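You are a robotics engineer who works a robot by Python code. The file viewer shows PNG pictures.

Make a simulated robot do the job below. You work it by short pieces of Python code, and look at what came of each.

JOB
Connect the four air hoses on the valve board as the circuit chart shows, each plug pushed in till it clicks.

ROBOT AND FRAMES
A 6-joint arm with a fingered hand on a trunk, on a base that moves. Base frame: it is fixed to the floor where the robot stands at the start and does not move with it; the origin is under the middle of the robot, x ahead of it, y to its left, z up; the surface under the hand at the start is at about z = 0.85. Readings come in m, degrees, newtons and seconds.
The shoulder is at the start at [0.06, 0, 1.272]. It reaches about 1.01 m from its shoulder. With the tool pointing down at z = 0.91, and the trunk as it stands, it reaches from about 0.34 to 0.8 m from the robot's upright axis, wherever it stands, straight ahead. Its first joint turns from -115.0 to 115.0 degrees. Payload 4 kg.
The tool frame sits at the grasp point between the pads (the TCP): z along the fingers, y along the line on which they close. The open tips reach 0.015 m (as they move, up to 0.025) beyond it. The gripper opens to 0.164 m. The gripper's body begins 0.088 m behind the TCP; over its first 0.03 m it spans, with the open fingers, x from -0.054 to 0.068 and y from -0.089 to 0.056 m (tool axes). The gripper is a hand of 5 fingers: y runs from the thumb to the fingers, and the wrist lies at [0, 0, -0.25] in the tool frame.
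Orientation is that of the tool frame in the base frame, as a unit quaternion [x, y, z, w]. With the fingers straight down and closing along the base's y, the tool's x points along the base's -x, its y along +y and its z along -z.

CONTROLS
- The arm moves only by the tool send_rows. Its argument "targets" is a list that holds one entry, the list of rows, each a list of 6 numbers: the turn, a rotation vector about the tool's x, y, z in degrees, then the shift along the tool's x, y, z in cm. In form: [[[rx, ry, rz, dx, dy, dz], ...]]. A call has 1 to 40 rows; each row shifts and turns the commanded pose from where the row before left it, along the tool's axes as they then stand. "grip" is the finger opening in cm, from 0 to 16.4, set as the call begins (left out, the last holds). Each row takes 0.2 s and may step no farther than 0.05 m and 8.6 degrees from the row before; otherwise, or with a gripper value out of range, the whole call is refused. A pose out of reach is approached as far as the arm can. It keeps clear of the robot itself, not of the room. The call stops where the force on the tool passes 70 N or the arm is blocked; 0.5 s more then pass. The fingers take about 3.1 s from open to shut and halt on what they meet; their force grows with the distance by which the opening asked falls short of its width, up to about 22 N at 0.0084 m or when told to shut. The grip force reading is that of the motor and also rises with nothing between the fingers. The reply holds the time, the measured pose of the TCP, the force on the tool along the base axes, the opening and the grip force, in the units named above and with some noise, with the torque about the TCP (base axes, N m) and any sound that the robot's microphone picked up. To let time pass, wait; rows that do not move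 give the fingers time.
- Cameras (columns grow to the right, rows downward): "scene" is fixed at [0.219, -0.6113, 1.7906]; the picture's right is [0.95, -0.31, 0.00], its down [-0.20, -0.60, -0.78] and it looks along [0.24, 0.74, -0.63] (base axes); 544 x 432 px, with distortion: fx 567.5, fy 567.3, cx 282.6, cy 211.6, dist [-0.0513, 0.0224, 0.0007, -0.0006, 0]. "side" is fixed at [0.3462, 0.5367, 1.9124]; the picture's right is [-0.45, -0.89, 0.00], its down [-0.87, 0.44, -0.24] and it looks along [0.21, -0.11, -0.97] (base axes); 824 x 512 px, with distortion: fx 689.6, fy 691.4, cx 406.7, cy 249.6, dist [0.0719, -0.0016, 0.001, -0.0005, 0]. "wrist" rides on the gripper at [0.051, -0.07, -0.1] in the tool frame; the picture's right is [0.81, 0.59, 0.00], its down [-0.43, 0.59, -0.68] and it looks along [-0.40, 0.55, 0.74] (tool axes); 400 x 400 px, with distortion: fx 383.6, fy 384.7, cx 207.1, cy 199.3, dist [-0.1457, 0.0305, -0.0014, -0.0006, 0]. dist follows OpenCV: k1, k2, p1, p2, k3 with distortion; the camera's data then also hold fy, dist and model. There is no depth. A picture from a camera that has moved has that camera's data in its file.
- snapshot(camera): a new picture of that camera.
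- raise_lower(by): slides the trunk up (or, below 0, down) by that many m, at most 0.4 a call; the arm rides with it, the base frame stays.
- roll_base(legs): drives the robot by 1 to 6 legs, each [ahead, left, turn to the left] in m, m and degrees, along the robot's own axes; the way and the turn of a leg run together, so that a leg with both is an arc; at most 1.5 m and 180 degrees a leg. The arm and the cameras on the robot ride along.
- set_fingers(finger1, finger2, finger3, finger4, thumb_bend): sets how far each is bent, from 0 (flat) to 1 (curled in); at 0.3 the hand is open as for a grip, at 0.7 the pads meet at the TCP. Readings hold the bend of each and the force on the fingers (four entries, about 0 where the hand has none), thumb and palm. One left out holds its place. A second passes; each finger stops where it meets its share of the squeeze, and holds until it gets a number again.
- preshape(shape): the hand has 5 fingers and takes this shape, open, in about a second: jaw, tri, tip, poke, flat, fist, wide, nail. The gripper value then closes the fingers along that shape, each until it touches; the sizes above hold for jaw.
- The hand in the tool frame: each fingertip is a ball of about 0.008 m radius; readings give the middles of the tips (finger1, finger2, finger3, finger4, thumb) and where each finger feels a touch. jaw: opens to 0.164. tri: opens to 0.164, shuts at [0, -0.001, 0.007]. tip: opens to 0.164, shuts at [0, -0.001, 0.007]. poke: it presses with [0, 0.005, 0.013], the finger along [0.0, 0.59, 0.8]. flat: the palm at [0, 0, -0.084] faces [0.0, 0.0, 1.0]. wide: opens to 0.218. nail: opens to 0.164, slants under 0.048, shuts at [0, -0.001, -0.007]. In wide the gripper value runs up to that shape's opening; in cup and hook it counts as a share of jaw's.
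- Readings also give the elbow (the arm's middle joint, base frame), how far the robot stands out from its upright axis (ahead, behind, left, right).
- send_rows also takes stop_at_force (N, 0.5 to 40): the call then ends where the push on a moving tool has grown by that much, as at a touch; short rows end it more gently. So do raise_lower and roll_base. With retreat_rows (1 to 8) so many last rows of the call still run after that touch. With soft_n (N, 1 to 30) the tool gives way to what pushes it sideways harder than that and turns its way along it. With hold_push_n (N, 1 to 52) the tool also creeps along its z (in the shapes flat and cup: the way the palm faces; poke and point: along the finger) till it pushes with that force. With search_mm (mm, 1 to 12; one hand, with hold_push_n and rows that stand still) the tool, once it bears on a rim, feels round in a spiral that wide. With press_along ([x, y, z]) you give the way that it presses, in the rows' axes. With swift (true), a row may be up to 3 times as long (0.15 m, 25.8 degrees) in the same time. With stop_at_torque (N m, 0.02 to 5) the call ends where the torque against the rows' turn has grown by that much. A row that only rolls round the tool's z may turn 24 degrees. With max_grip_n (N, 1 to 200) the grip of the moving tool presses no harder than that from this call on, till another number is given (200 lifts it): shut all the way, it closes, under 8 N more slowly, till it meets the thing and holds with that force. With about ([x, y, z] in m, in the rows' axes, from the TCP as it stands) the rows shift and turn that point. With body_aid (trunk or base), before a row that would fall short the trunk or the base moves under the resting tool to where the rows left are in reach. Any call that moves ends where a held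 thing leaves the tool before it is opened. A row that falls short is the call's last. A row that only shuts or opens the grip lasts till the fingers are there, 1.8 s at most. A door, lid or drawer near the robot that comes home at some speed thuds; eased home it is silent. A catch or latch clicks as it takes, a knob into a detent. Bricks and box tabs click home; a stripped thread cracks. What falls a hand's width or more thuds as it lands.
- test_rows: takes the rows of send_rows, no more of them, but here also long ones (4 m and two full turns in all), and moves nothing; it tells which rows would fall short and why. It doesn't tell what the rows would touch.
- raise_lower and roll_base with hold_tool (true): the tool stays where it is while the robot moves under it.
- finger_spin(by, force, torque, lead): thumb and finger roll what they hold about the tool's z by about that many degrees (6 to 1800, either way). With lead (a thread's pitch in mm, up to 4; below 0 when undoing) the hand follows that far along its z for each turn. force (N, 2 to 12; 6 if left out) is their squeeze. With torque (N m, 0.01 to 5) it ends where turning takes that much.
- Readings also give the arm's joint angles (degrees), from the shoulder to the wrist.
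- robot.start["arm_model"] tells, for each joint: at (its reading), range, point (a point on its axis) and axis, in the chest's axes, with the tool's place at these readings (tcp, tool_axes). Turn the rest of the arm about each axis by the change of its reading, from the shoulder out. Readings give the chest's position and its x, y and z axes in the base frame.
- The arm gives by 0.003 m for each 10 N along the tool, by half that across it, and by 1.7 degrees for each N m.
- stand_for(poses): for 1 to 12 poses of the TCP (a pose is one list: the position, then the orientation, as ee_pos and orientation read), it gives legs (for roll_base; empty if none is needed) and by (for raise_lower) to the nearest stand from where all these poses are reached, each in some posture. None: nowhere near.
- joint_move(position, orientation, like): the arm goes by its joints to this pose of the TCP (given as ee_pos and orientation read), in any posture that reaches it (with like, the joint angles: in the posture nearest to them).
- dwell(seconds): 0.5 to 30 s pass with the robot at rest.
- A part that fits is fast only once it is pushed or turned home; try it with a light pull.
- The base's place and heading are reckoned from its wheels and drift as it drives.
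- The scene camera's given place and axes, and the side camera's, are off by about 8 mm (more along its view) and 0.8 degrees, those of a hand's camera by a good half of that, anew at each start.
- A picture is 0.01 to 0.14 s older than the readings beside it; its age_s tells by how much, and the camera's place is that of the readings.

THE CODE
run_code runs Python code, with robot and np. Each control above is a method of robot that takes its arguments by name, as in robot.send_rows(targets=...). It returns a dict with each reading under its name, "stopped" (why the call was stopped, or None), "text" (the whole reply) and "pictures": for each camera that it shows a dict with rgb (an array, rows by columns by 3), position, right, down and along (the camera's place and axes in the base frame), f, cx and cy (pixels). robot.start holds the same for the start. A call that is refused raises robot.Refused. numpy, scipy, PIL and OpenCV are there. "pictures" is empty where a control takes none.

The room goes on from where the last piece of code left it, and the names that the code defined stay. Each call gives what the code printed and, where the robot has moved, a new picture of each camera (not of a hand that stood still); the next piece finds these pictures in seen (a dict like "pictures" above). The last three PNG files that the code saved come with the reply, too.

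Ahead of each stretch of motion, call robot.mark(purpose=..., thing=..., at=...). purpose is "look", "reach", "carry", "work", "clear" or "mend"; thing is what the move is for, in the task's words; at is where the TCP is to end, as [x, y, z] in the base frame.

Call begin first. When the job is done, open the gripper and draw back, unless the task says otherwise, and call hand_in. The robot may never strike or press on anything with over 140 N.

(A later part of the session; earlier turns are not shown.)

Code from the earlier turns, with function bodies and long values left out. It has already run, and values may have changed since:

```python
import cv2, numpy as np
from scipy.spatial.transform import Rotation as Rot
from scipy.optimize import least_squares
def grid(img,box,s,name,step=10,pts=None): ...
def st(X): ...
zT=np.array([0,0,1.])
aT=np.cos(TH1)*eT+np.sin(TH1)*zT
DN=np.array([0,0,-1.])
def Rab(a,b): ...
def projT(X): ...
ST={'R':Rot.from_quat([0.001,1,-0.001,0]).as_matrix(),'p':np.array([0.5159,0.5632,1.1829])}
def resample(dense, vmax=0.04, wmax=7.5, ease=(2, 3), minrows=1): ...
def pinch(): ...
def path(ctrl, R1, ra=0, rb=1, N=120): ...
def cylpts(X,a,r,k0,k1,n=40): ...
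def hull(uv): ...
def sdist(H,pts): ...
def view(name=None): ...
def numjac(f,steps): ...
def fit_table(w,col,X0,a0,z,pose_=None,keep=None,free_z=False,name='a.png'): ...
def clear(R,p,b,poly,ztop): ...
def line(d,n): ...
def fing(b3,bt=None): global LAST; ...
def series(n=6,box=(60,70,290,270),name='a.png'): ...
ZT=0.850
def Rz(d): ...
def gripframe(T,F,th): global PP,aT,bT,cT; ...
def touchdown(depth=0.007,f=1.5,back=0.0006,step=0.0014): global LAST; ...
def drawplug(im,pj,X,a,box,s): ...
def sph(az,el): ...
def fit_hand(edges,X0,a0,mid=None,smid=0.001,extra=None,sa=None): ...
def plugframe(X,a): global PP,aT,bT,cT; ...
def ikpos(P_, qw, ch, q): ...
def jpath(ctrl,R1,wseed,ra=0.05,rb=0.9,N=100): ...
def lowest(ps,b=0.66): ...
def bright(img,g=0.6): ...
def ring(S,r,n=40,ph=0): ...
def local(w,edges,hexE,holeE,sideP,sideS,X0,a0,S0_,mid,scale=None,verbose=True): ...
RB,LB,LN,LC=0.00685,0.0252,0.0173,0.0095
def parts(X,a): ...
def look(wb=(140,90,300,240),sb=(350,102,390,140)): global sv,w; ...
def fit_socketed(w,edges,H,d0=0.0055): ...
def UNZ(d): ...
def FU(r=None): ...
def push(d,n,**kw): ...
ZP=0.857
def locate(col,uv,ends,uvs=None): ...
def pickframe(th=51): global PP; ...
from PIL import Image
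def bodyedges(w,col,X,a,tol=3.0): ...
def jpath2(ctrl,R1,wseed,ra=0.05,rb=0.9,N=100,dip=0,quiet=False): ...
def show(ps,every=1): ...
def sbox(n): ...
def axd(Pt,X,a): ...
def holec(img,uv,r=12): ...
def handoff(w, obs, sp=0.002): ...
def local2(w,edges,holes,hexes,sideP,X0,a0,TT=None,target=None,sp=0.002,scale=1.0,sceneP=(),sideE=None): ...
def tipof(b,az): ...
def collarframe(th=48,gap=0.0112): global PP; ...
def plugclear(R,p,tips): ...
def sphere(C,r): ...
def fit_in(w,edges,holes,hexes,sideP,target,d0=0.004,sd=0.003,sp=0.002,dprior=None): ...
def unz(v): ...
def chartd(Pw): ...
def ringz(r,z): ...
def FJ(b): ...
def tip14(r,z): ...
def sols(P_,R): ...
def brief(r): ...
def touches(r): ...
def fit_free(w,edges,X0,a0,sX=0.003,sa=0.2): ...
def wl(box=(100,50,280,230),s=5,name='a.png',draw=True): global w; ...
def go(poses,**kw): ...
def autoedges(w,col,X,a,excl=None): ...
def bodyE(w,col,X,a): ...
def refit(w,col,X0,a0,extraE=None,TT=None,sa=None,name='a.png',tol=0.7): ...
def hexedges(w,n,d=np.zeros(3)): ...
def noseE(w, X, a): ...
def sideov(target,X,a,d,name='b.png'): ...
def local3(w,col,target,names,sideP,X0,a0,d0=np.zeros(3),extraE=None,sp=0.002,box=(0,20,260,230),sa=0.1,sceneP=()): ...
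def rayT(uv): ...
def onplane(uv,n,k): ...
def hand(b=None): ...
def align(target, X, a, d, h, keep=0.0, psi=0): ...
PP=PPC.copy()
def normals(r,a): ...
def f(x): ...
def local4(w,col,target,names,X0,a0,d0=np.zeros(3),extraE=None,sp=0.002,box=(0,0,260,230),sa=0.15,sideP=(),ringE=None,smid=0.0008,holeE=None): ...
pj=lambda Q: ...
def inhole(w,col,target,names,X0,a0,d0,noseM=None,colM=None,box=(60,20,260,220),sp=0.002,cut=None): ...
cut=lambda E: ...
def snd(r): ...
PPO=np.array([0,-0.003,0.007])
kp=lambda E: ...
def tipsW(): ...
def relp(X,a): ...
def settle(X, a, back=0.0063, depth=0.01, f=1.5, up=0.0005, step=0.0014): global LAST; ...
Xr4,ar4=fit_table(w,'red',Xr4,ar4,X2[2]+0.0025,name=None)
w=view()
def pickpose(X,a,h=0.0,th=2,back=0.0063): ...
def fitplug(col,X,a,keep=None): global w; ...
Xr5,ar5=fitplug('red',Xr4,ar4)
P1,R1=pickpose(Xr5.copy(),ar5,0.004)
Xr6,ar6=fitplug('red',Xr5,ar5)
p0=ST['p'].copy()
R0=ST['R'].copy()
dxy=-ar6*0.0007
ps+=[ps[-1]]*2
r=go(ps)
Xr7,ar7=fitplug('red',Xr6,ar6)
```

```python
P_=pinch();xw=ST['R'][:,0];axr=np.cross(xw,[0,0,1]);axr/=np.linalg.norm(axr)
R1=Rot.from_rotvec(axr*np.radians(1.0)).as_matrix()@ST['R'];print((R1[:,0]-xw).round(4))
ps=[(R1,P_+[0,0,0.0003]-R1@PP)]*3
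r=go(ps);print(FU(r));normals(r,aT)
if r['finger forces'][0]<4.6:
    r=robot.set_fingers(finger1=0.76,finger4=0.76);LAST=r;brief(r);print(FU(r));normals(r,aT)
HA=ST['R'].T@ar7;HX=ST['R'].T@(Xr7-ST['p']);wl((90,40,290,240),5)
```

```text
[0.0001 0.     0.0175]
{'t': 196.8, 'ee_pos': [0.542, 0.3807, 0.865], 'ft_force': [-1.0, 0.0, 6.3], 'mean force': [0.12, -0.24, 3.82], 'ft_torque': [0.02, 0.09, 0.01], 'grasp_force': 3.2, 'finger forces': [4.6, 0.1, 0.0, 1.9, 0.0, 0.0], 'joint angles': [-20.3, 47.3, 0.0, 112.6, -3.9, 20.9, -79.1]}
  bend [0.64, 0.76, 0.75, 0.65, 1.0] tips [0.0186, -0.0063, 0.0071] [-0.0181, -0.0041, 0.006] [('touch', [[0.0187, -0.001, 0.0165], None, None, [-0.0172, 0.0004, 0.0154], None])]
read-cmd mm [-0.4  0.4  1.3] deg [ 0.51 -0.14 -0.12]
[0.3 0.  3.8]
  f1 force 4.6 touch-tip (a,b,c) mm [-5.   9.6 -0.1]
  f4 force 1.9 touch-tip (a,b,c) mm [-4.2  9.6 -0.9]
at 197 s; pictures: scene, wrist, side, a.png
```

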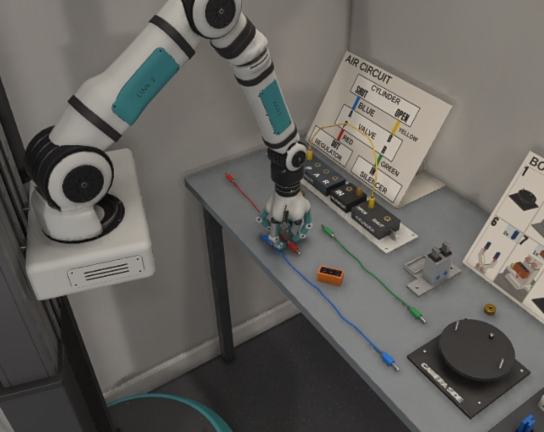

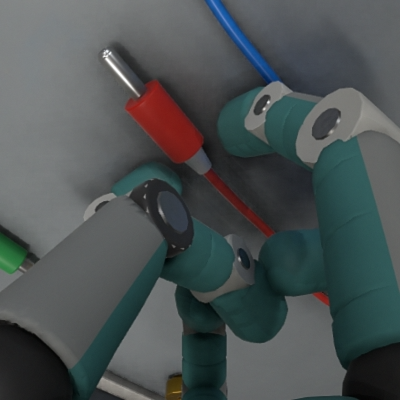

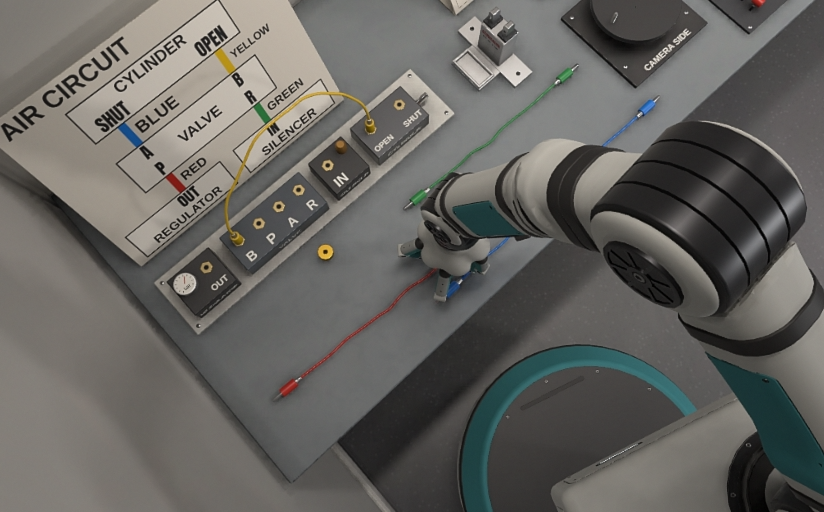

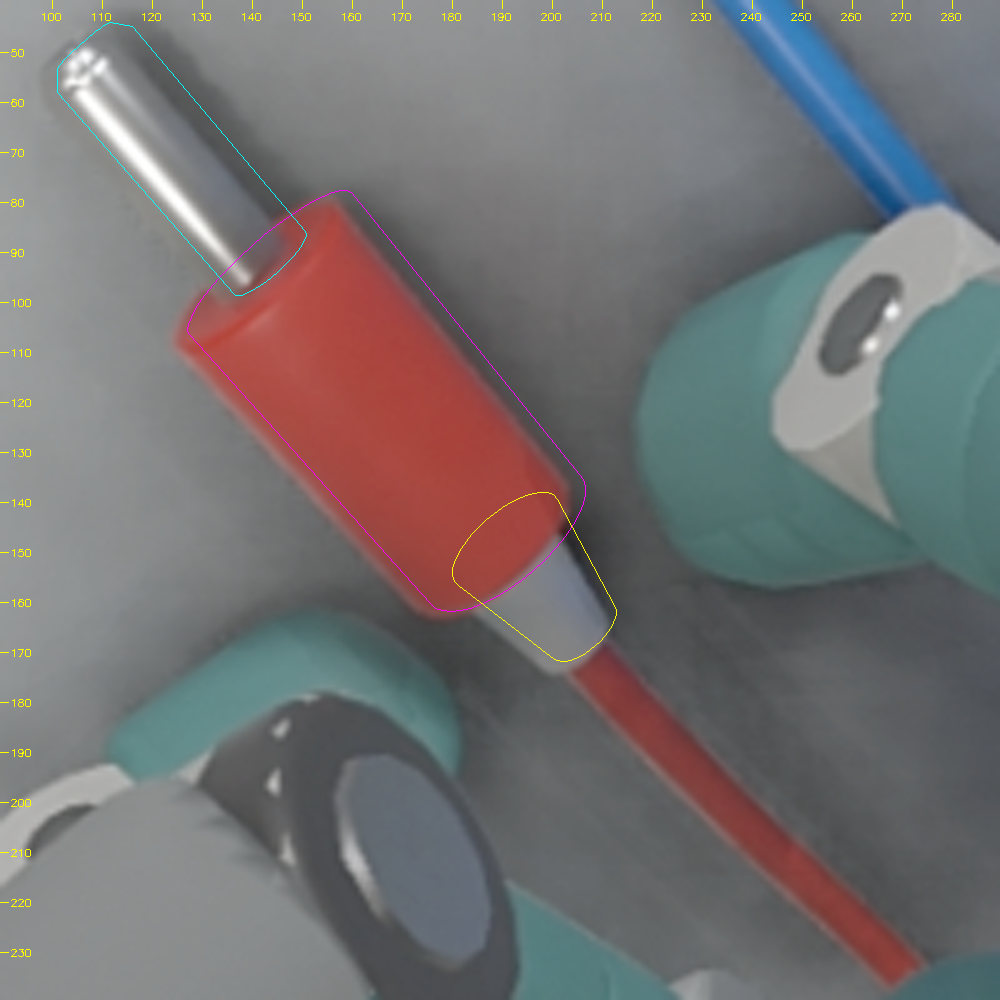

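```python
r=robot.set_fingers(finger1=0.76,finger4=0.76);LAST=r;brief(r);print(FU(r));normals(r,aT)
wl((90,40,290,240),5)
```

```text
{'t': 198.1, 'ee_pos': [0.5418, 0.3795, 0.8657], 'ft_force': [-1.0, -0.1, 3.0], 'mean force': [0.1, -0.01, 3.82], 'ft_torque': [-0.03, 0.04, -0.01], 'grasp_force': 2.8, 'finger forces': [2.1, 0.0, 0.0, 3.0, 0.0, 0.1], 'joint angles': [-20.3, 47.4, 0.0, 112.6, -4.0, 20.8, -79.1]}
  bend [0.69, 0.76, 0.75, 0.69, 1.0] tips [0.0113, -0.0028, 0.0062] [-0.0101, -0.0037, 0.0051] [('touch', [[0.0076, -0.0014, 0.0107], None, None, [-0.0069, -0.0017, 0.0131], None])]
[0.  0.1 3.8]
  f1 force 2.1 touch-tip (a,b,c) mm [-1.2  4.5  3.7]
  f4 force 3.0 touch-tip (a,b,c) mm [-1.7  8.1 -3.2]
at 198 s; pictures: scene, wrist, side, a.png
```

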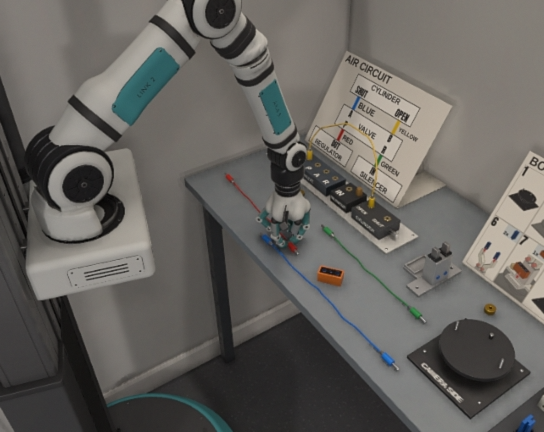

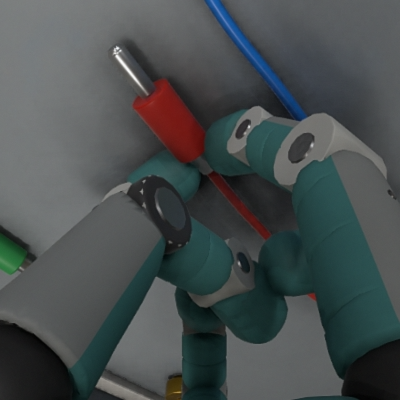

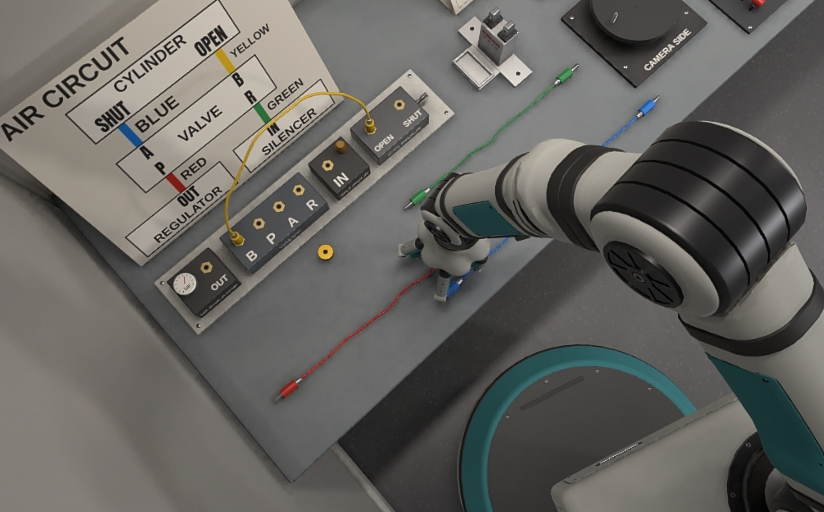

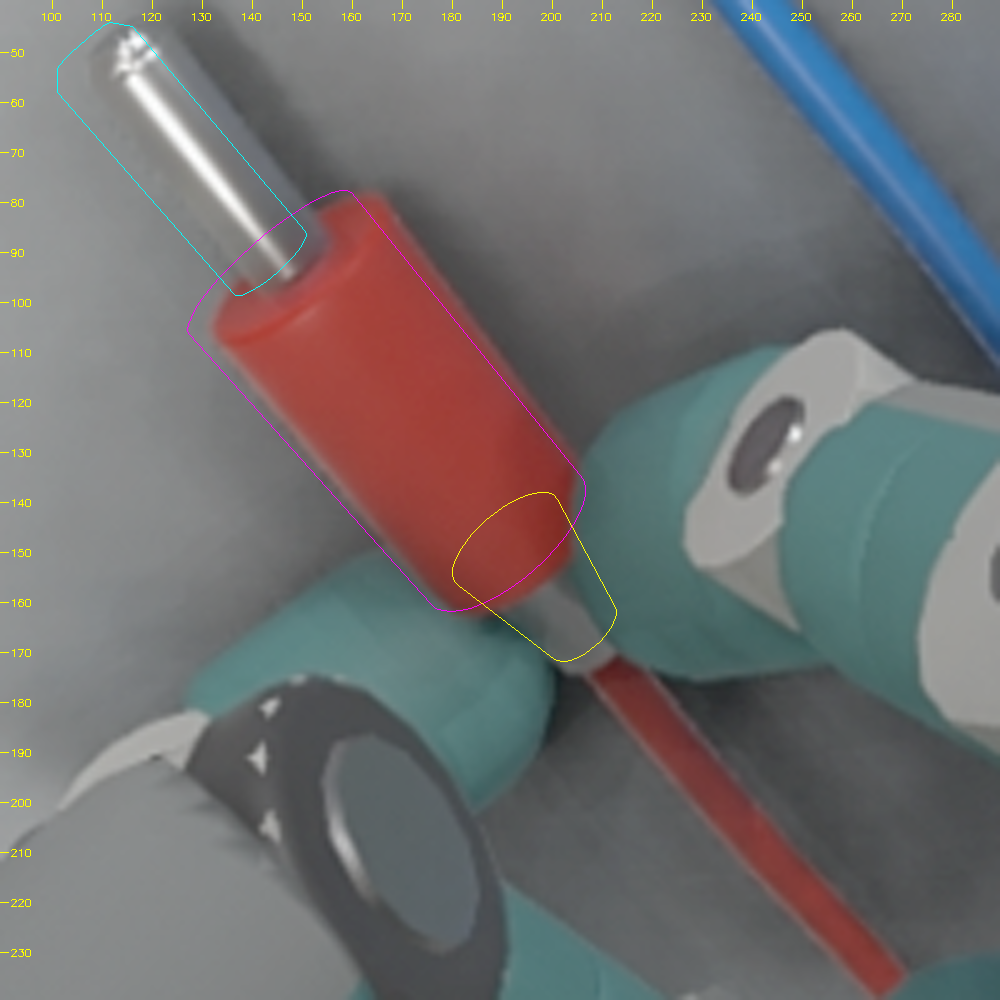

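```python
r=robot.set_fingers(finger1=0.8,finger4=0.8);LAST=r;brief(r);print(FU(r));normals(r,aT)
wl((90,40,290,240),5)
```

```text
{'t': 199.6, 'ee_pos': [0.5418, 0.3803, 0.8634], 'ft_force': [-1.1, 0.1, 3.3], 'mean force': [-0.22, -0.33, 2.07], 'ft_torque': [-0.04, 0.03, 0.02], 'grasp_force': 6.7, 'finger forces': [7.5, 0.0, 0.0, 6.0, 0.1, 0.0], 'joint angles': [-20.3, 47.5, 0.0, 112.5, -4.0, 20.8, -79.1]}
  bend [0.7, 0.76, 0.75, 0.71, 1.0] tips [0.0095, -0.0006, 0.0044] [-0.008, -0.0017, 0.0039] [('touch', [[0.005, -0.0025, 0.0076], None, None, [-0.0026, -0.0018, 0.0074], None])]
[ 0.3 -0.3  2.1]
  f1 force 7.5 touch-tip (a,b,c) mm [2.  3.1 4.5]
  f4 force 6.0 touch-tip (a,b,c) mm [ 0.2  3.5 -5.4]
at 200 s; pictures: scene, wrist, side, a.png
```

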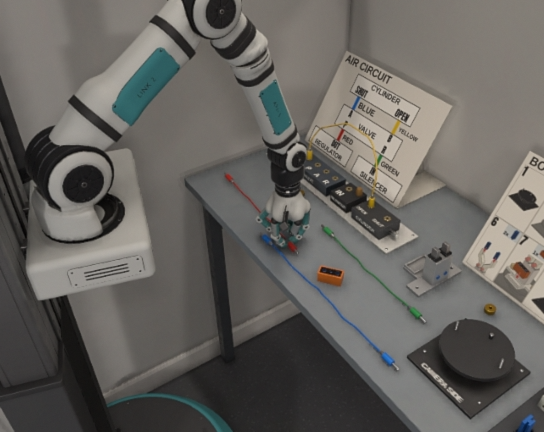

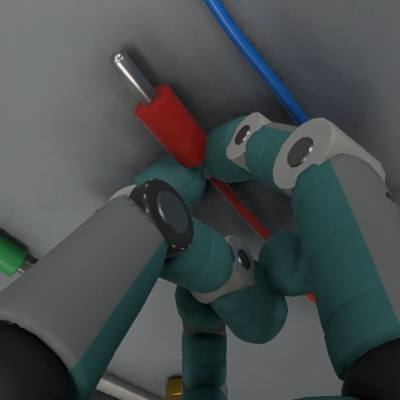

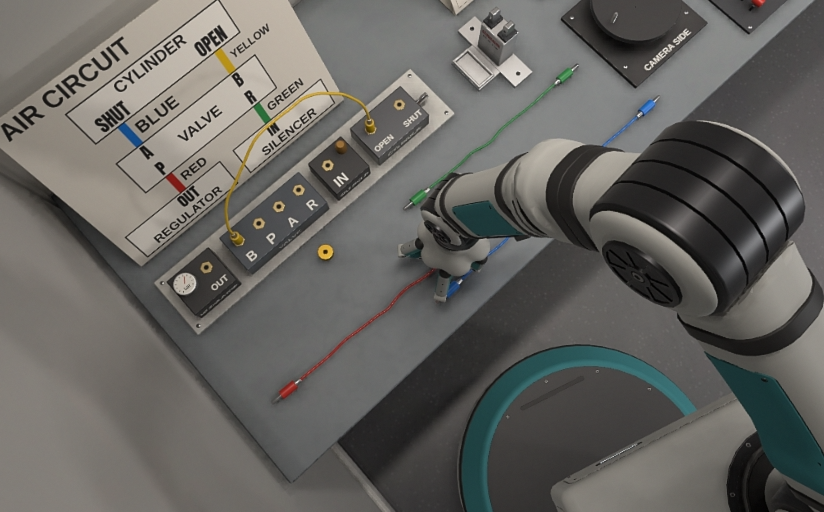

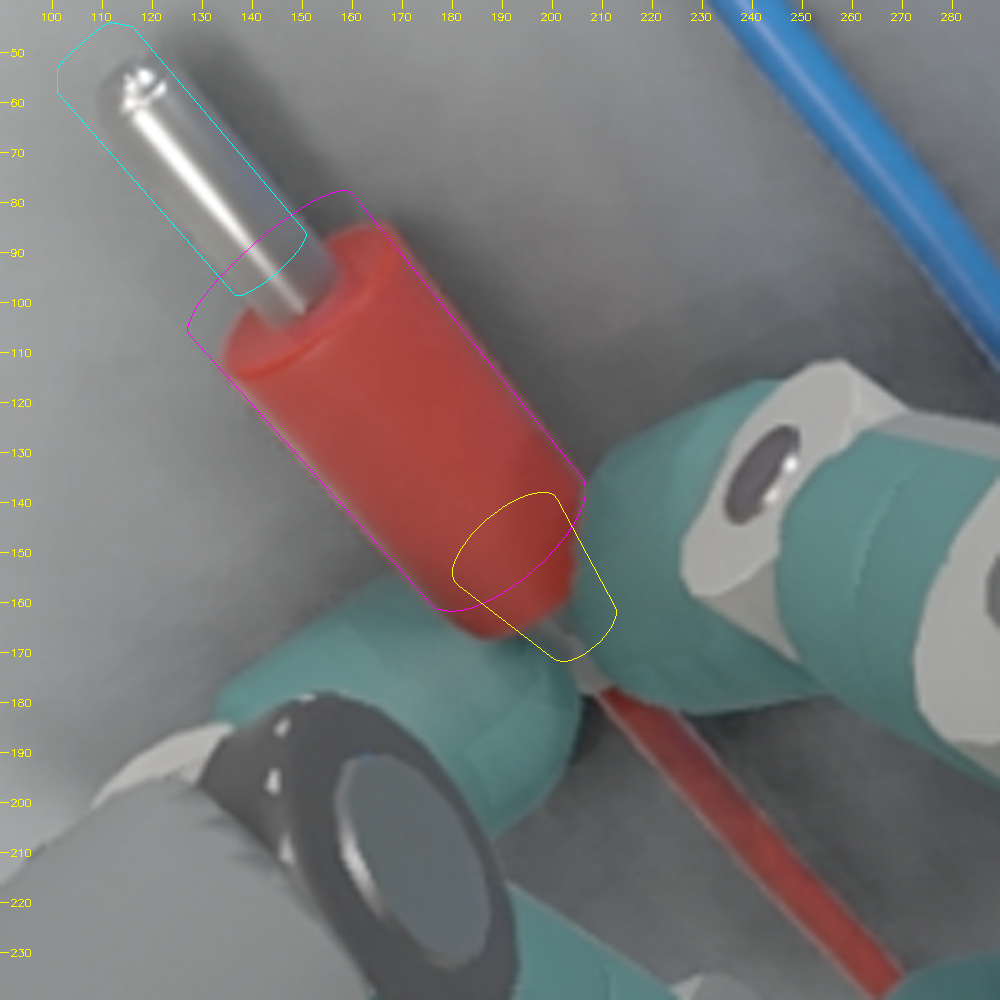

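```python
def inhand(col,X0,a0,cut=None,extraE=None,box=(90,30,250,200),nose=True,ringE=None,useT=False):
    E=bodyE(w,col,X0,a0);E=E[np.abs(sdist(hull(E),E))<0.7]
    if cut is not None: E=E[cut(E)]
    ed={'body':E[::3]};En=noseE(w,X0,a0) if nose else []
    if len(En): ed['nose']=En
    ed.update(extraE or {});tips=np.array(LAST['fingertips'])[[0,3]].mean(0);bi={'body':5,'nose':6,'collar':6};TT=touches(LAST)
    def f(x):
        X=x[:3];a=sph(x[3],x[4]);P_=parts(X,a);r=[(sdist(hull(projT(P_[n])),E)-x[bi[n]])/0.7 for n,E in ed.items()]
        m=tips-X;m=m-a*(m@a);r.append(m[:1]/0.0005);r.append(m[1:]/0.003);r.append((a-a0)/0.2);r.append((x[5:7]-[0.7,0.3])/0.25)
        if ringE is not None: r.append(sdist(hull(projT(cylpts(X,a,RB,LB/2,LB/2))),np.array(ringE,float))/0.7)
        if useT and len(TT)==2: m=np.mean(TT,0)-X;r.append((m-a*(m@a))/0.001)
        return np.concatenate(r)
    stp=[1e-4]*3+[3e-3]*2+[.1,.1]
    s=least_squares(f,np.r_[X0,np.arctan2(a0[1],a0[0]),np.arcsin(a0[2]),0.7,0.3],x_scale=np.array(stp)*10,loss='soft_l1',f_scale=2.0,jac=numjac(f,stp));x=s.x
    X=x[:3];a=sph(x[3],x[4]);b=zT-a*(a@zT);b/=np.linalg.norm(b)
    print('X',X.round(4),'az/el',np.degrees(x[3:5]).round(1),'bias',x[5:].round(2),'res',np.abs(s.fun).mean().round(2),'tips behind ledge %.1f, axis outside %.1f'%(((X-tips)@a-LB/2)*1e3,(X-tips)@b*1e3))
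    im=grid(bright(w['rgb']),box,5,None,10);drawplug(im,projT,X,a,box,5)
    for q in np.concatenate(list(ed.values())): cv2.circle(im,tuple(np.round((q-box[:2]+0.5)*5).astype(int).tolist()),1,(255,255,255),-1)
    Image.fromarray(im).save('a.png');return X,a
a0=sph(np.radians(-90),np.radians(-5));X0=np.array([0.0007,-0.001,0.006])+a0*(LB/2+0.005)
cut=lambda E:~(((E[:,0]>200)&(E[:,1]>137))|((E[:,1]>158)&(E[:,0]<186)))
X,a=inhand('red',X0,a0,cut,nose=False,ringE=[(138,114.5),(146,113),(155,107.5),(164,98),(168,90)]);X,a=inhand('red',X,a,cut,nose=False,ringE=[(138,114.5),(146,113),(155,107.5),(164,98),(168,90)])
```

```text
X [ 0.0016 -0.0196  0.0065] az/el [-86.2  -3.7] bias [0.78 0.3 ] res 0.27 tips behind ledge 5.7, axis outside 3.6
X [ 0.0016 -0.0196  0.0065] az/el [-86.2  -3.7] bias [0.78 0.3 ] res 0.26 tips behind ledge 5.7, axis outside 3.6
at 200 s; pictures: a.png
```

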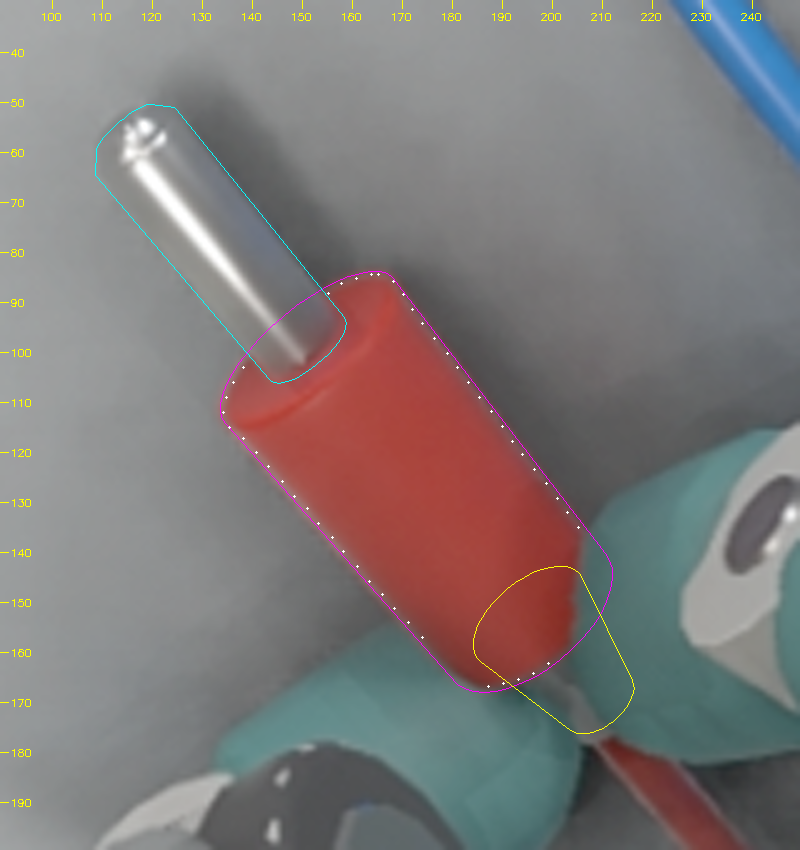

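```python
HX,HA=X,a
r=go(line([0,0,0.0005],1),max_grip_n=9)
r=robot.set_fingers(finger1=0.8,finger4=0.8);LAST=r;brief(r);print(FU(r));normals(r,HA)
robot.mark(purpose='carry',thing='red hose plug to valve port P',at=(ST['p']+[0,0,0.02]).round(4).tolist())
r=go(line([0,0,0.018],3));print(FU(r));normals(r,HA)
wl((90,30,250,200),5,name='b.png')
```

```text
{'t': 199.9, 'ee_pos': [0.542, 0.3803, 0.8635], 'ft_force': [-0.2, 1.5, 1.7], 'ft_torque': [-0.02, 0.02, 0.02], 'grasp_force': 4.9, 'finger forces': [5.6, 0.1, 0.0, 4.9, 0.1, 0.0], 'joint angles': [-20.3, 47.5, 0.0, 112.4, -3.9, 20.8, -79.1]}
  bend [0.7, 0.76, 0.75, 0.71, 1.0] tips [0.0096, -0.0001, 0.005] [-0.0084, -0.0016, 0.0051] [('touch', [[0.0053, -0.0033, 0.0071], None, None, [-0.003, -0.0014, 0.0066], None])]
read-cmd mm [-0.4  0.  -0.7] deg [ 0.4  -0.15 -0.12]
{'t': 200.8, 'ee_pos': [0.5419, 0.3786, 0.8653], 'ft_force': [-0.7, 0.9, 5.5], 'mean force': [-0.48, 0.13, 4.19], 'ft_torque': [0.02, 0.0, -0.01], 'grasp_force': 5.2, 'finger forces': [5.2, 0.1, 0.0, 4.9, 0.1, 0.1], 'joint angles': [-20.3, 47.4, 0.0, 112.4, -3.9, 20.9, -79.2]}
  bend [0.7, 0.76, 0.75, 0.7, 1.0] tips [0.0101, -0.0004, 0.0052] [-0.0084, -0.0016, 0.0051] [('touch', [[0.0056, -0.0027, 0.0095], None, None, [-0.0055, -0.0014, 0.0093], None])]
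[-0.3 -0.4  4.2]
  f1 force 5.2 touch-tip (a,b,c) mm [1.7 4.4 4.6]
  f4 force 4.9 touch-tip (a,b,c) mm [-0.3  4.2 -2.9]
{'t': 201.8, 'ee_pos': [0.5433, 0.38, 0.8811], 'ft_force': [0.0, 0.0, -0.1], 'ft_torque': [-0.01, 0.0, 0.02], 'grasp_force': 0.7, 'finger forces': [1.3, 0.1, 0.1, 1.4, 0.1, 0.1], 'joint angles': [-20.3, 44.9, 0.0, 113.5, -3.7, 22.4, -79.4]}
  bend [0.69, 0.76, 0.75, 0.7, 1.0] tips [0.0101, -0.0004, 0.0052] [-0.0097, -0.0019, 0.0059] [('touch', [[0.0041, -0.0032, 0.0081], None, None, [-0.0024, -0.0029, 0.0083], None])]
read-cmd mm [ 0.9 -0.3 -1.1] deg [ 0.51 -0.13 -0.01]
[ 0.   0.  -0.1]
  f1 force 1.3 touch-tip (a,b,c) mm [2.2 3.  6.2]
  f4 force 1.4 touch-tip (a,b,c) mm [ 1.3  2.5 -7.2]
at 202 s; pictures: scene, wrist, side, b.png
```

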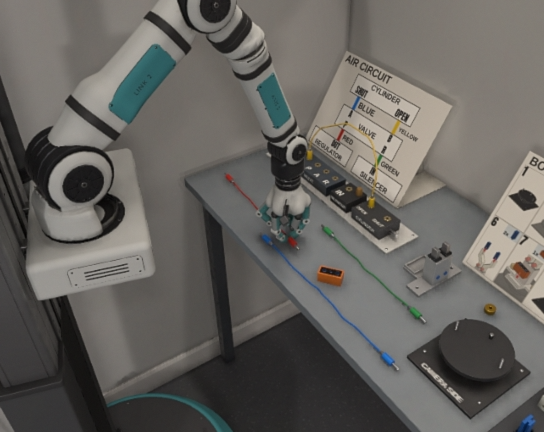

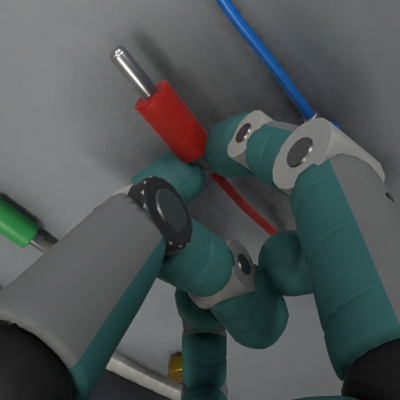

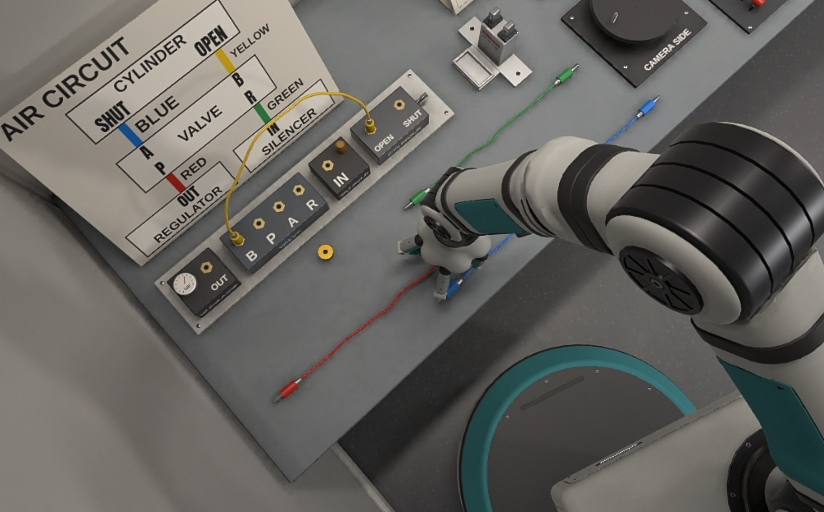

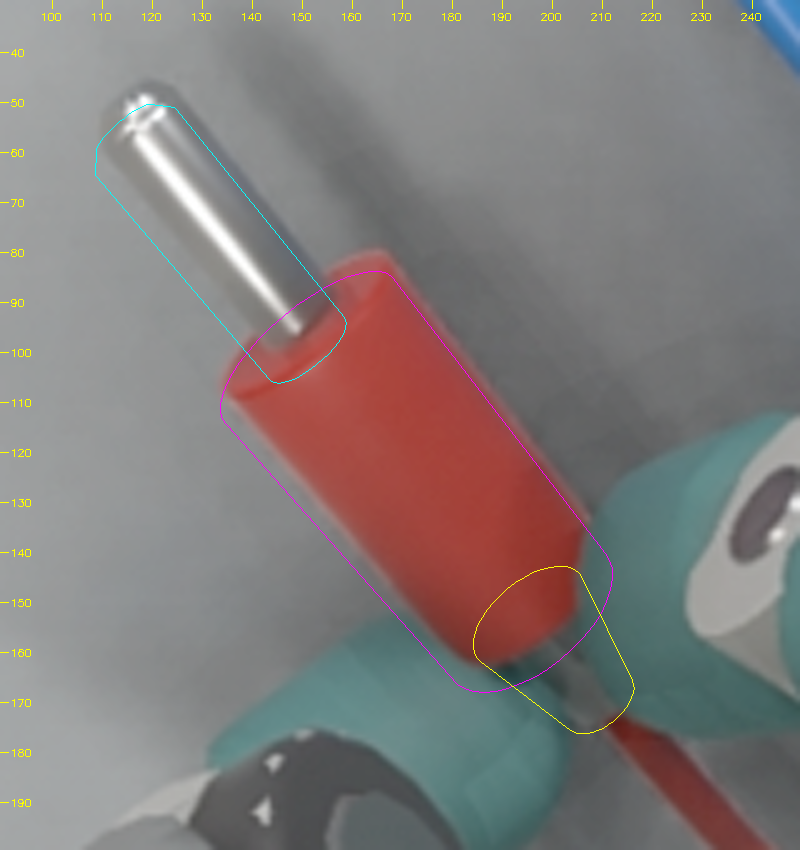

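```python
cut=lambda E:~(((E[:,0]>200)&(E[:,1]>134))|((E[:,1]>156)&(E[:,0]<186)))
X,a=inhand('red',HX+[0,-0.001,0.002],HA,cut,nose=False);X,a=inhand('red',X,a,cut,nose=False)
HX,HA=X,a;wA=w
r=robot.dwell(seconds=2);LAST=r;brief(r);normals(r,HA)
w=view();X,a=inhand('red',HX,HA,cut,nose=False)
```

```text
X [ 0.0011 -0.0195  0.01  ] az/el [-87.7   0.4] bias [0.78 0.3 ] res 0.23 tips behind ledge 5.8, axis outside 4.3
X [ 0.0011 -0.0195  0.01  ] az/el [-87.8   0.7] bias [0.77 0.3 ] res 0.23 tips behind ledge 5.8, axis outside 4.3
{'t': 203.8, 'ee_pos': [0.5432, 0.3802, 0.8812], 'ft_force': [0.0, 0.1, 0.2], 'mean force': [-0.16, -0.02, -0.17], 'ft_torque': [0.01, -0.01, 0.01], 'grasp_force': 1.5, 'finger forces': [1.3, 0.1, 0.1, 1.3, 0.0, 0.0], 'joint angles': [-20.4, 44.9, 0.0, 113.5, -3.7, 22.4, -79.3]}
  bend [0.69, 0.76, 0.75, 0.7, 1.0] tips [0.0101, -0.0004, 0.0052] [-0.0097, -0.0019, 0.0059] [('touch', [[0.0044, -0.0036, 0.0077], None, None, [-0.0035, -0.0028, 0.0081], None])]
  f1 force 1.3 touch-tip (a,b,c) mm [3.  2.5 5.8]
  f4 force 1.3 touch-tip (a,b,c) mm [ 1.2  2.2 -6.2]
X [ 0.0011 -0.0195  0.0101] az/el [-87.4   0.6] bias [0.76 0.3 ] res 0.2 tips behind ledge 5.9, axis outside 4.4
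at 204 s; pictures: scene, wrist, side, a.png
```

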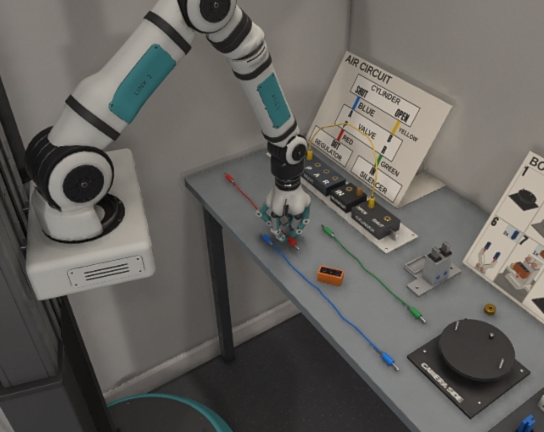

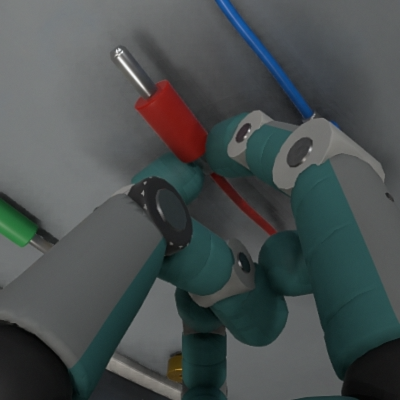

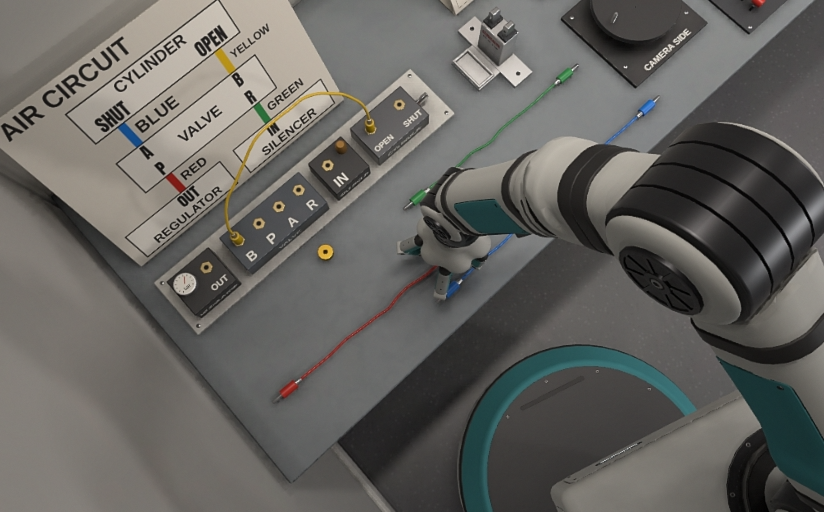

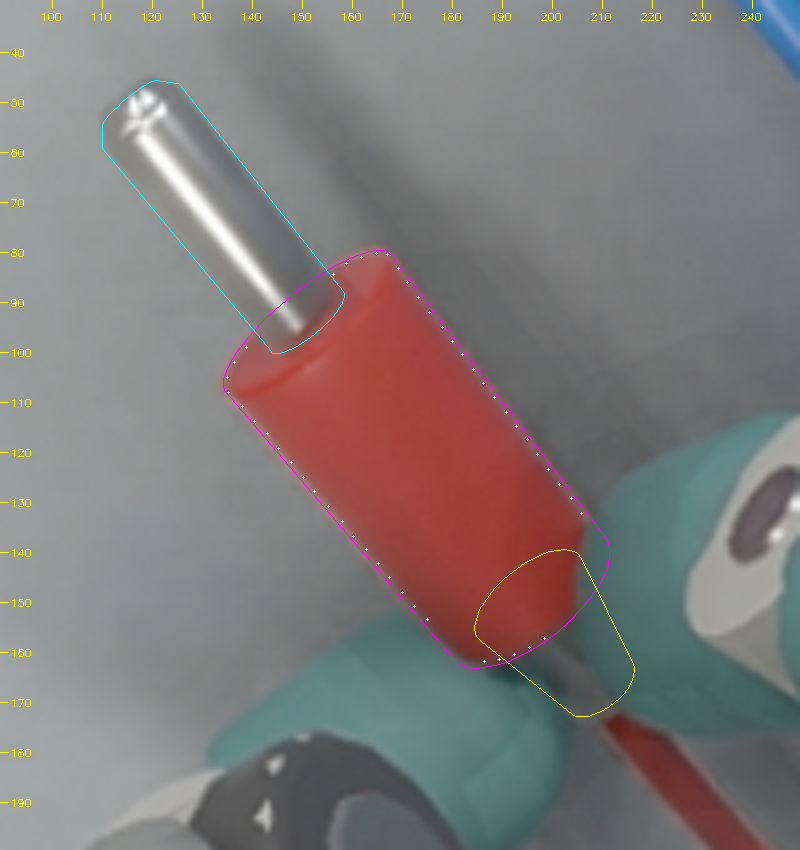

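```python
robot.mark(purpose='mend',thing='red hose plug (right end): take it at the slant for the port',at=(ST['p']+[0,0,-0.015]).round(4).tolist())
r=go(line([0,0,-0.0145],3),max_grip_n=22);print(FU(r))
r=robot.set_fingers(finger1=0.655,finger4=0.655);LAST=r;brief(r);print(FU(r))
Xr8,ar8=fitplug('red',ST['p']+ST['R']@HX,ar7)
```

```text
{'t': 204.7, 'ee_pos': [0.5431, 0.3805, 0.867], 'ft_force': [0.6, -0.1, -0.1], 'ft_torque': [-0.02, -0.01, -0.02], 'grasp_force': 1.3, 'finger forces': [1.3, 0.0, 0.1, 1.2, 0.0, 0.0], 'joint angles': [-20.3, 47.1, 0.0, 112.5, -3.9, 21.1, -79.1]}
  bend [0.69, 0.76, 0.75, 0.7, 1.0] tips [0.0101, -0.0004, 0.0052] [-0.0089, -0.0033, 0.006] [('touch', [[0.0049, -0.0027, 0.007], None, None, [-0.0032, -0.0027, 0.0078], None])]
read-cmd mm [ 0.7  0.2 -0.7] deg [ 0.51 -0.13 -0.01]
[ 0.3  0.5 -0.1]
{'t': 205.6, 'ee_pos': [0.5431, 0.3805, 0.8673], 'ft_force': [-0.3, -0.6, -0.5], 'mean force': [0.18, 0.16, -0.21], 'ft_torque': [-0.01, -0.03, 0.01], 'grasp_force': 0.1, 'finger forces': [0.0, 0.0, 0.0, 0.0, 0.1, 0.0], 'joint angles': [-20.3, 47.1, 0.0, 112.6, -3.9, 21.1, -79.1]}
  bend [0.65, 0.76, 0.75, 0.65, 1.0] tips [0.0177, -0.0049, 0.0072] [-0.0188, -0.0054, 0.0066] []
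[-0.1  0.2 -0.2]
fit [0.5458 0.3605 0.857 ] head -78.4 res 0.45 179
fit [0.5462 0.3613 0.8554] head -78.3 res 0.26 179
fit [0.5455 0.3601 0.8579] head -78.5 res 0.65 179
f1 behind ledge 2.2 side -16.7 z 11.0
f4 behind ledge 2.7 side 19.8 z 11.0
PP behind ledge 4.6 side 1.0 z 10.8
plug z 0.8579
at 206 s; pictures: scene, wrist, side, a.png
```

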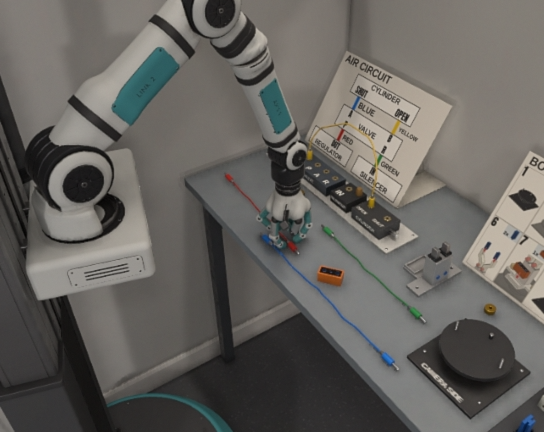

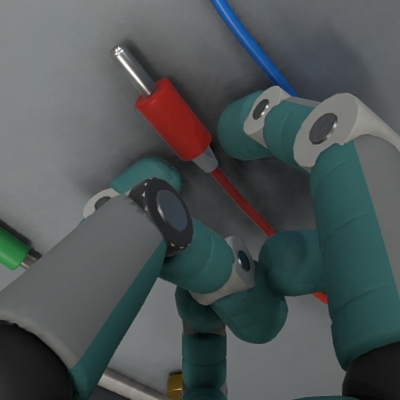

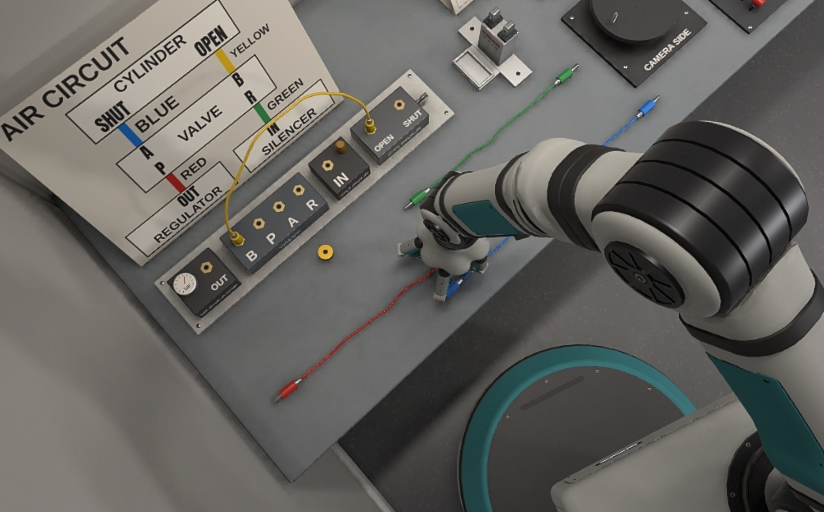

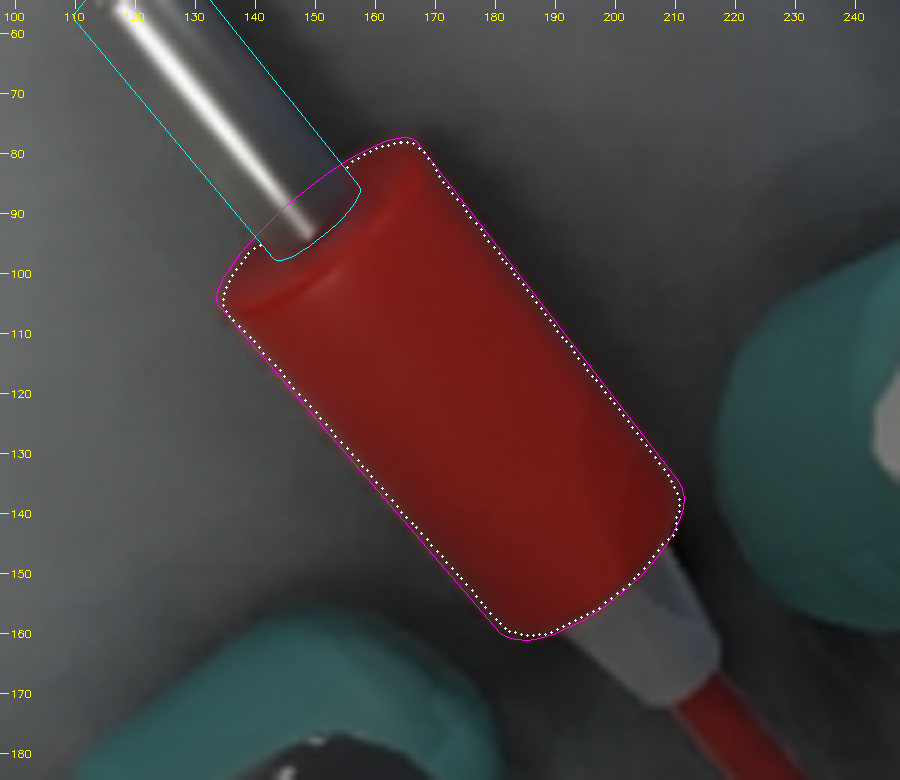

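```python
P1,R1=pickpose(Xr8.copy(),ar8,0.0045,th=22,back=0.0066)
ps=resample(path([P1+[0,0,0.001],P1],R1),vmax=0.005,wmax=7,ease=(1,1));show(ps)
r=go(ps);print(FU(r))
Xr9,ar9=fitplug('red',Xr8,ar8)
```

```text
0 [ 0.294 -0.233] 0.862 a [ 0.96 -0.06 -0.29] z [ 0.09 -0.02 -1.  ] 0.005 [-22.  48. 111. -13.  23. -68.]
1 [ 0.293 -0.233] 0.863 a [ 0.98 -0.07 -0.17] z [ 0.21 -0.02 -0.98] 0.006 [-26.  49. 110. -26.  27. -52.]
2 [ 0.292 -0.233] 0.863 a [ 1.   -0.08 -0.06] z [ 0.32 -0.03 -0.95] 0.006 [-30.  50. 109. -35.  32. -41.]
3 [ 0.292 -0.233] 0.862 a [ 1.   -0.08 -0.  ] z [ 0.37 -0.03 -0.93] 0.006 [-31.  51. 107. -38.  35. -36.]
{'t': 206.8, 'ee_pos': [0.5409, 0.3838, 0.8669], 'ft_force': [-0.8, 0.0, 0.2], 'ft_torque': [0.01, -0.01, -0.01], 'grasp_force': 0.1, 'finger forces': [0.1, 0.0, 0.0, 0.0, 0.1, 0.0], 'joint angles': [-31.0, 50.9, 0.0, 108.2, -38.4, 34.4, -35.7]}
  bend [0.65, 0.76, 0.75, 0.65, 1.0] tips [0.018, -0.006, 0.0069] [-0.0168, -0.0052, 0.0076] []
read-cmd mm [ 0.3 -0.4 -1. ] deg [ 0.23 -0.13 -0.25]
[-0.2 -0.8  0.2]
fit [0.5457 0.3605 0.857 ] head -78.4 res 0.43 185
fit [0.5459 0.3606 0.8564] head -78.4 res 0.42 185
fit [0.545  0.3604 0.8589] head -78.3 res 0.61 185
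f1 behind ledge 3.5 side -17.5 z 13.7
f4 behind ledge 3.9 side 17.3 z 12.8
PP behind ledge 6.2 side 0.6 z 12.5
plug z 0.8589
at 207 s; pictures: scene, wrist, side, a.png
```

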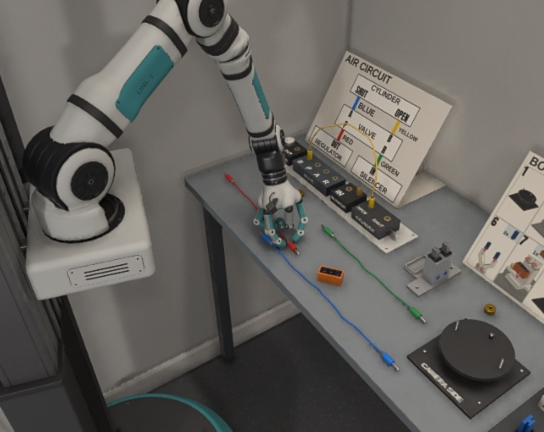

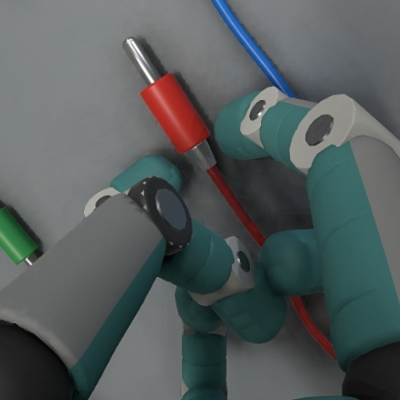

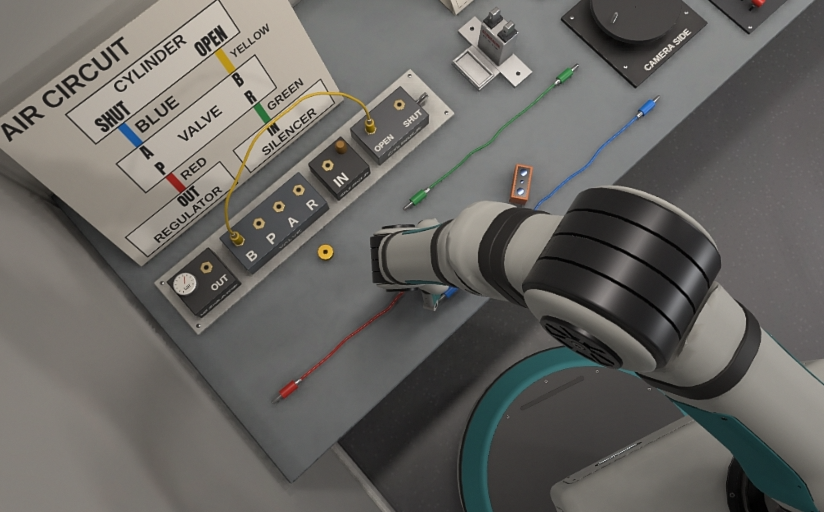

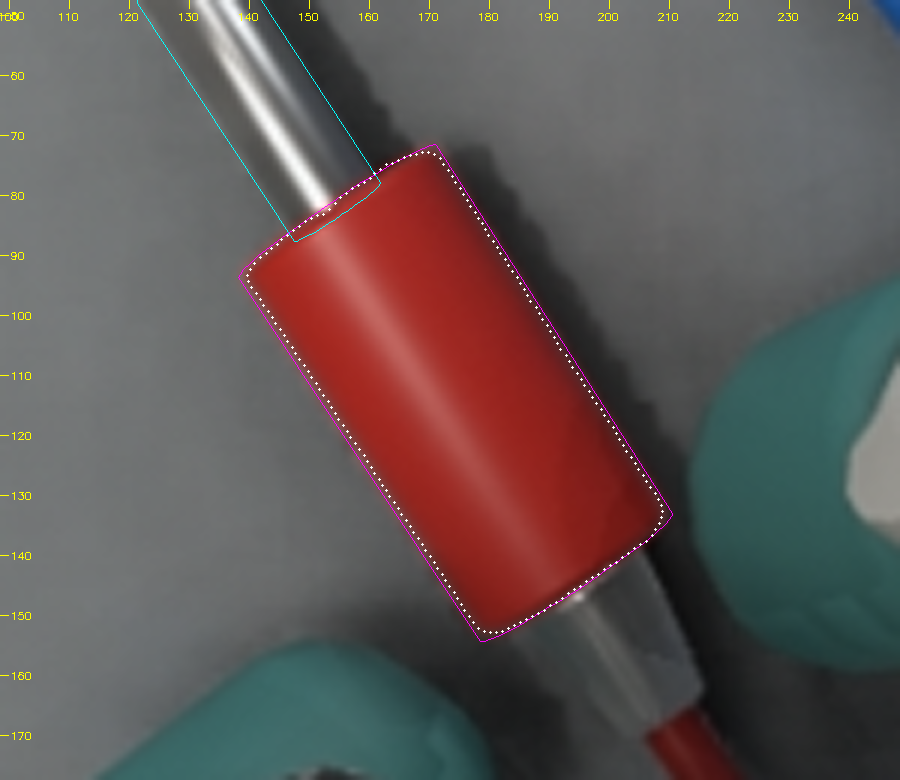

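```python
p0=ST['p'].copy();R0=ST['R'].copy();dxy=-ar9*0.0003
ps=[(R0,p0+dxy+[0,0,-0.002]),(R0,p0+dxy+[0,0,-0.0033])];ps+=[ps[-1]]*2
r=go(ps);print(FU(r));normals(r,aT)
if 0.5<FU(r)[2]<6:
    r=robot.set_fingers(finger1=0.70,finger4=0.70);LAST=r;brief(r);print(FU(r));normals(r,aT)
HA=ST['R'].T@ar9;HX=ST['R'].T@(Xr9-ST['p']);wl((90,30,250,200),5)
```

```text
{'t': 208.1, 'ee_pos': [0.5403, 0.3839, 0.8642], 'ft_force': [0.3, -0.9, 0.2], 'mean force': [-0.28, 0.04, 1.76], 'ft_torque': [0.0, 0.01, -0.03], 'grasp_force': 0.3, 'finger forces': [0.6, 0.0, 0.0, 0.0, 0.0, 0.0], 'joint angles': [-31.2, 51.3, 0.0, 108.0, -38.5, 34.3, -35.6]}
  bend [0.65, 0.76, 0.75, 0.65, 1.0] tips [0.0166, -0.0063, 0.0062] [-0.0171, -0.0056, 0.0065] [('touch', [[0.0168, -0.0004, 0.0145], None, None, None, None])]
read-cmd mm [-0.3 -0.6 -0.4] deg [ 0.11 -0.03 -0.27]
[-0.1 -0.3  1.8]
  f1 force 0.6 touch-tip (a,b,c) mm [-2.4  9.9 -0.2]
{'t': 209.4, 'ee_pos': [0.54, 0.3842, 0.8665], 'ft_force': [-0.9, -1.3, 8.8], 'mean force': [-0.7, -0.21, 4.4], 'ft_torque': [-0.1, 0.07, -0.02], 'grasp_force': 6.8, 'finger forces': [9.3, 0.1, 0.1, 5.2, 0.0, 0.0], 'joint angles': [-31.2, 51.1, 0.0, 107.9, -38.2, 34.6, -35.9]}
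  bend [0.68, 0.76, 0.75, 0.69, 1.0] tips [0.0099, -0.0027, 0.0074] [-0.008, -0.0021, 0.0082] [('touch', [[0.0082, 0.0, 0.0151], None, None, [-0.0051, -0.0013, 0.0129], None])]
[ 0.  -0.7  4.4]
  f1 force 9.3 touch-tip (a,b,c) mm [0.4 8.2 1.7]
  f4 force 5.2 touch-tip (a,b,c) mm [ 1.   4.7 -2.9]
at 209 s; pictures: scene, wrist, side, a.png
```

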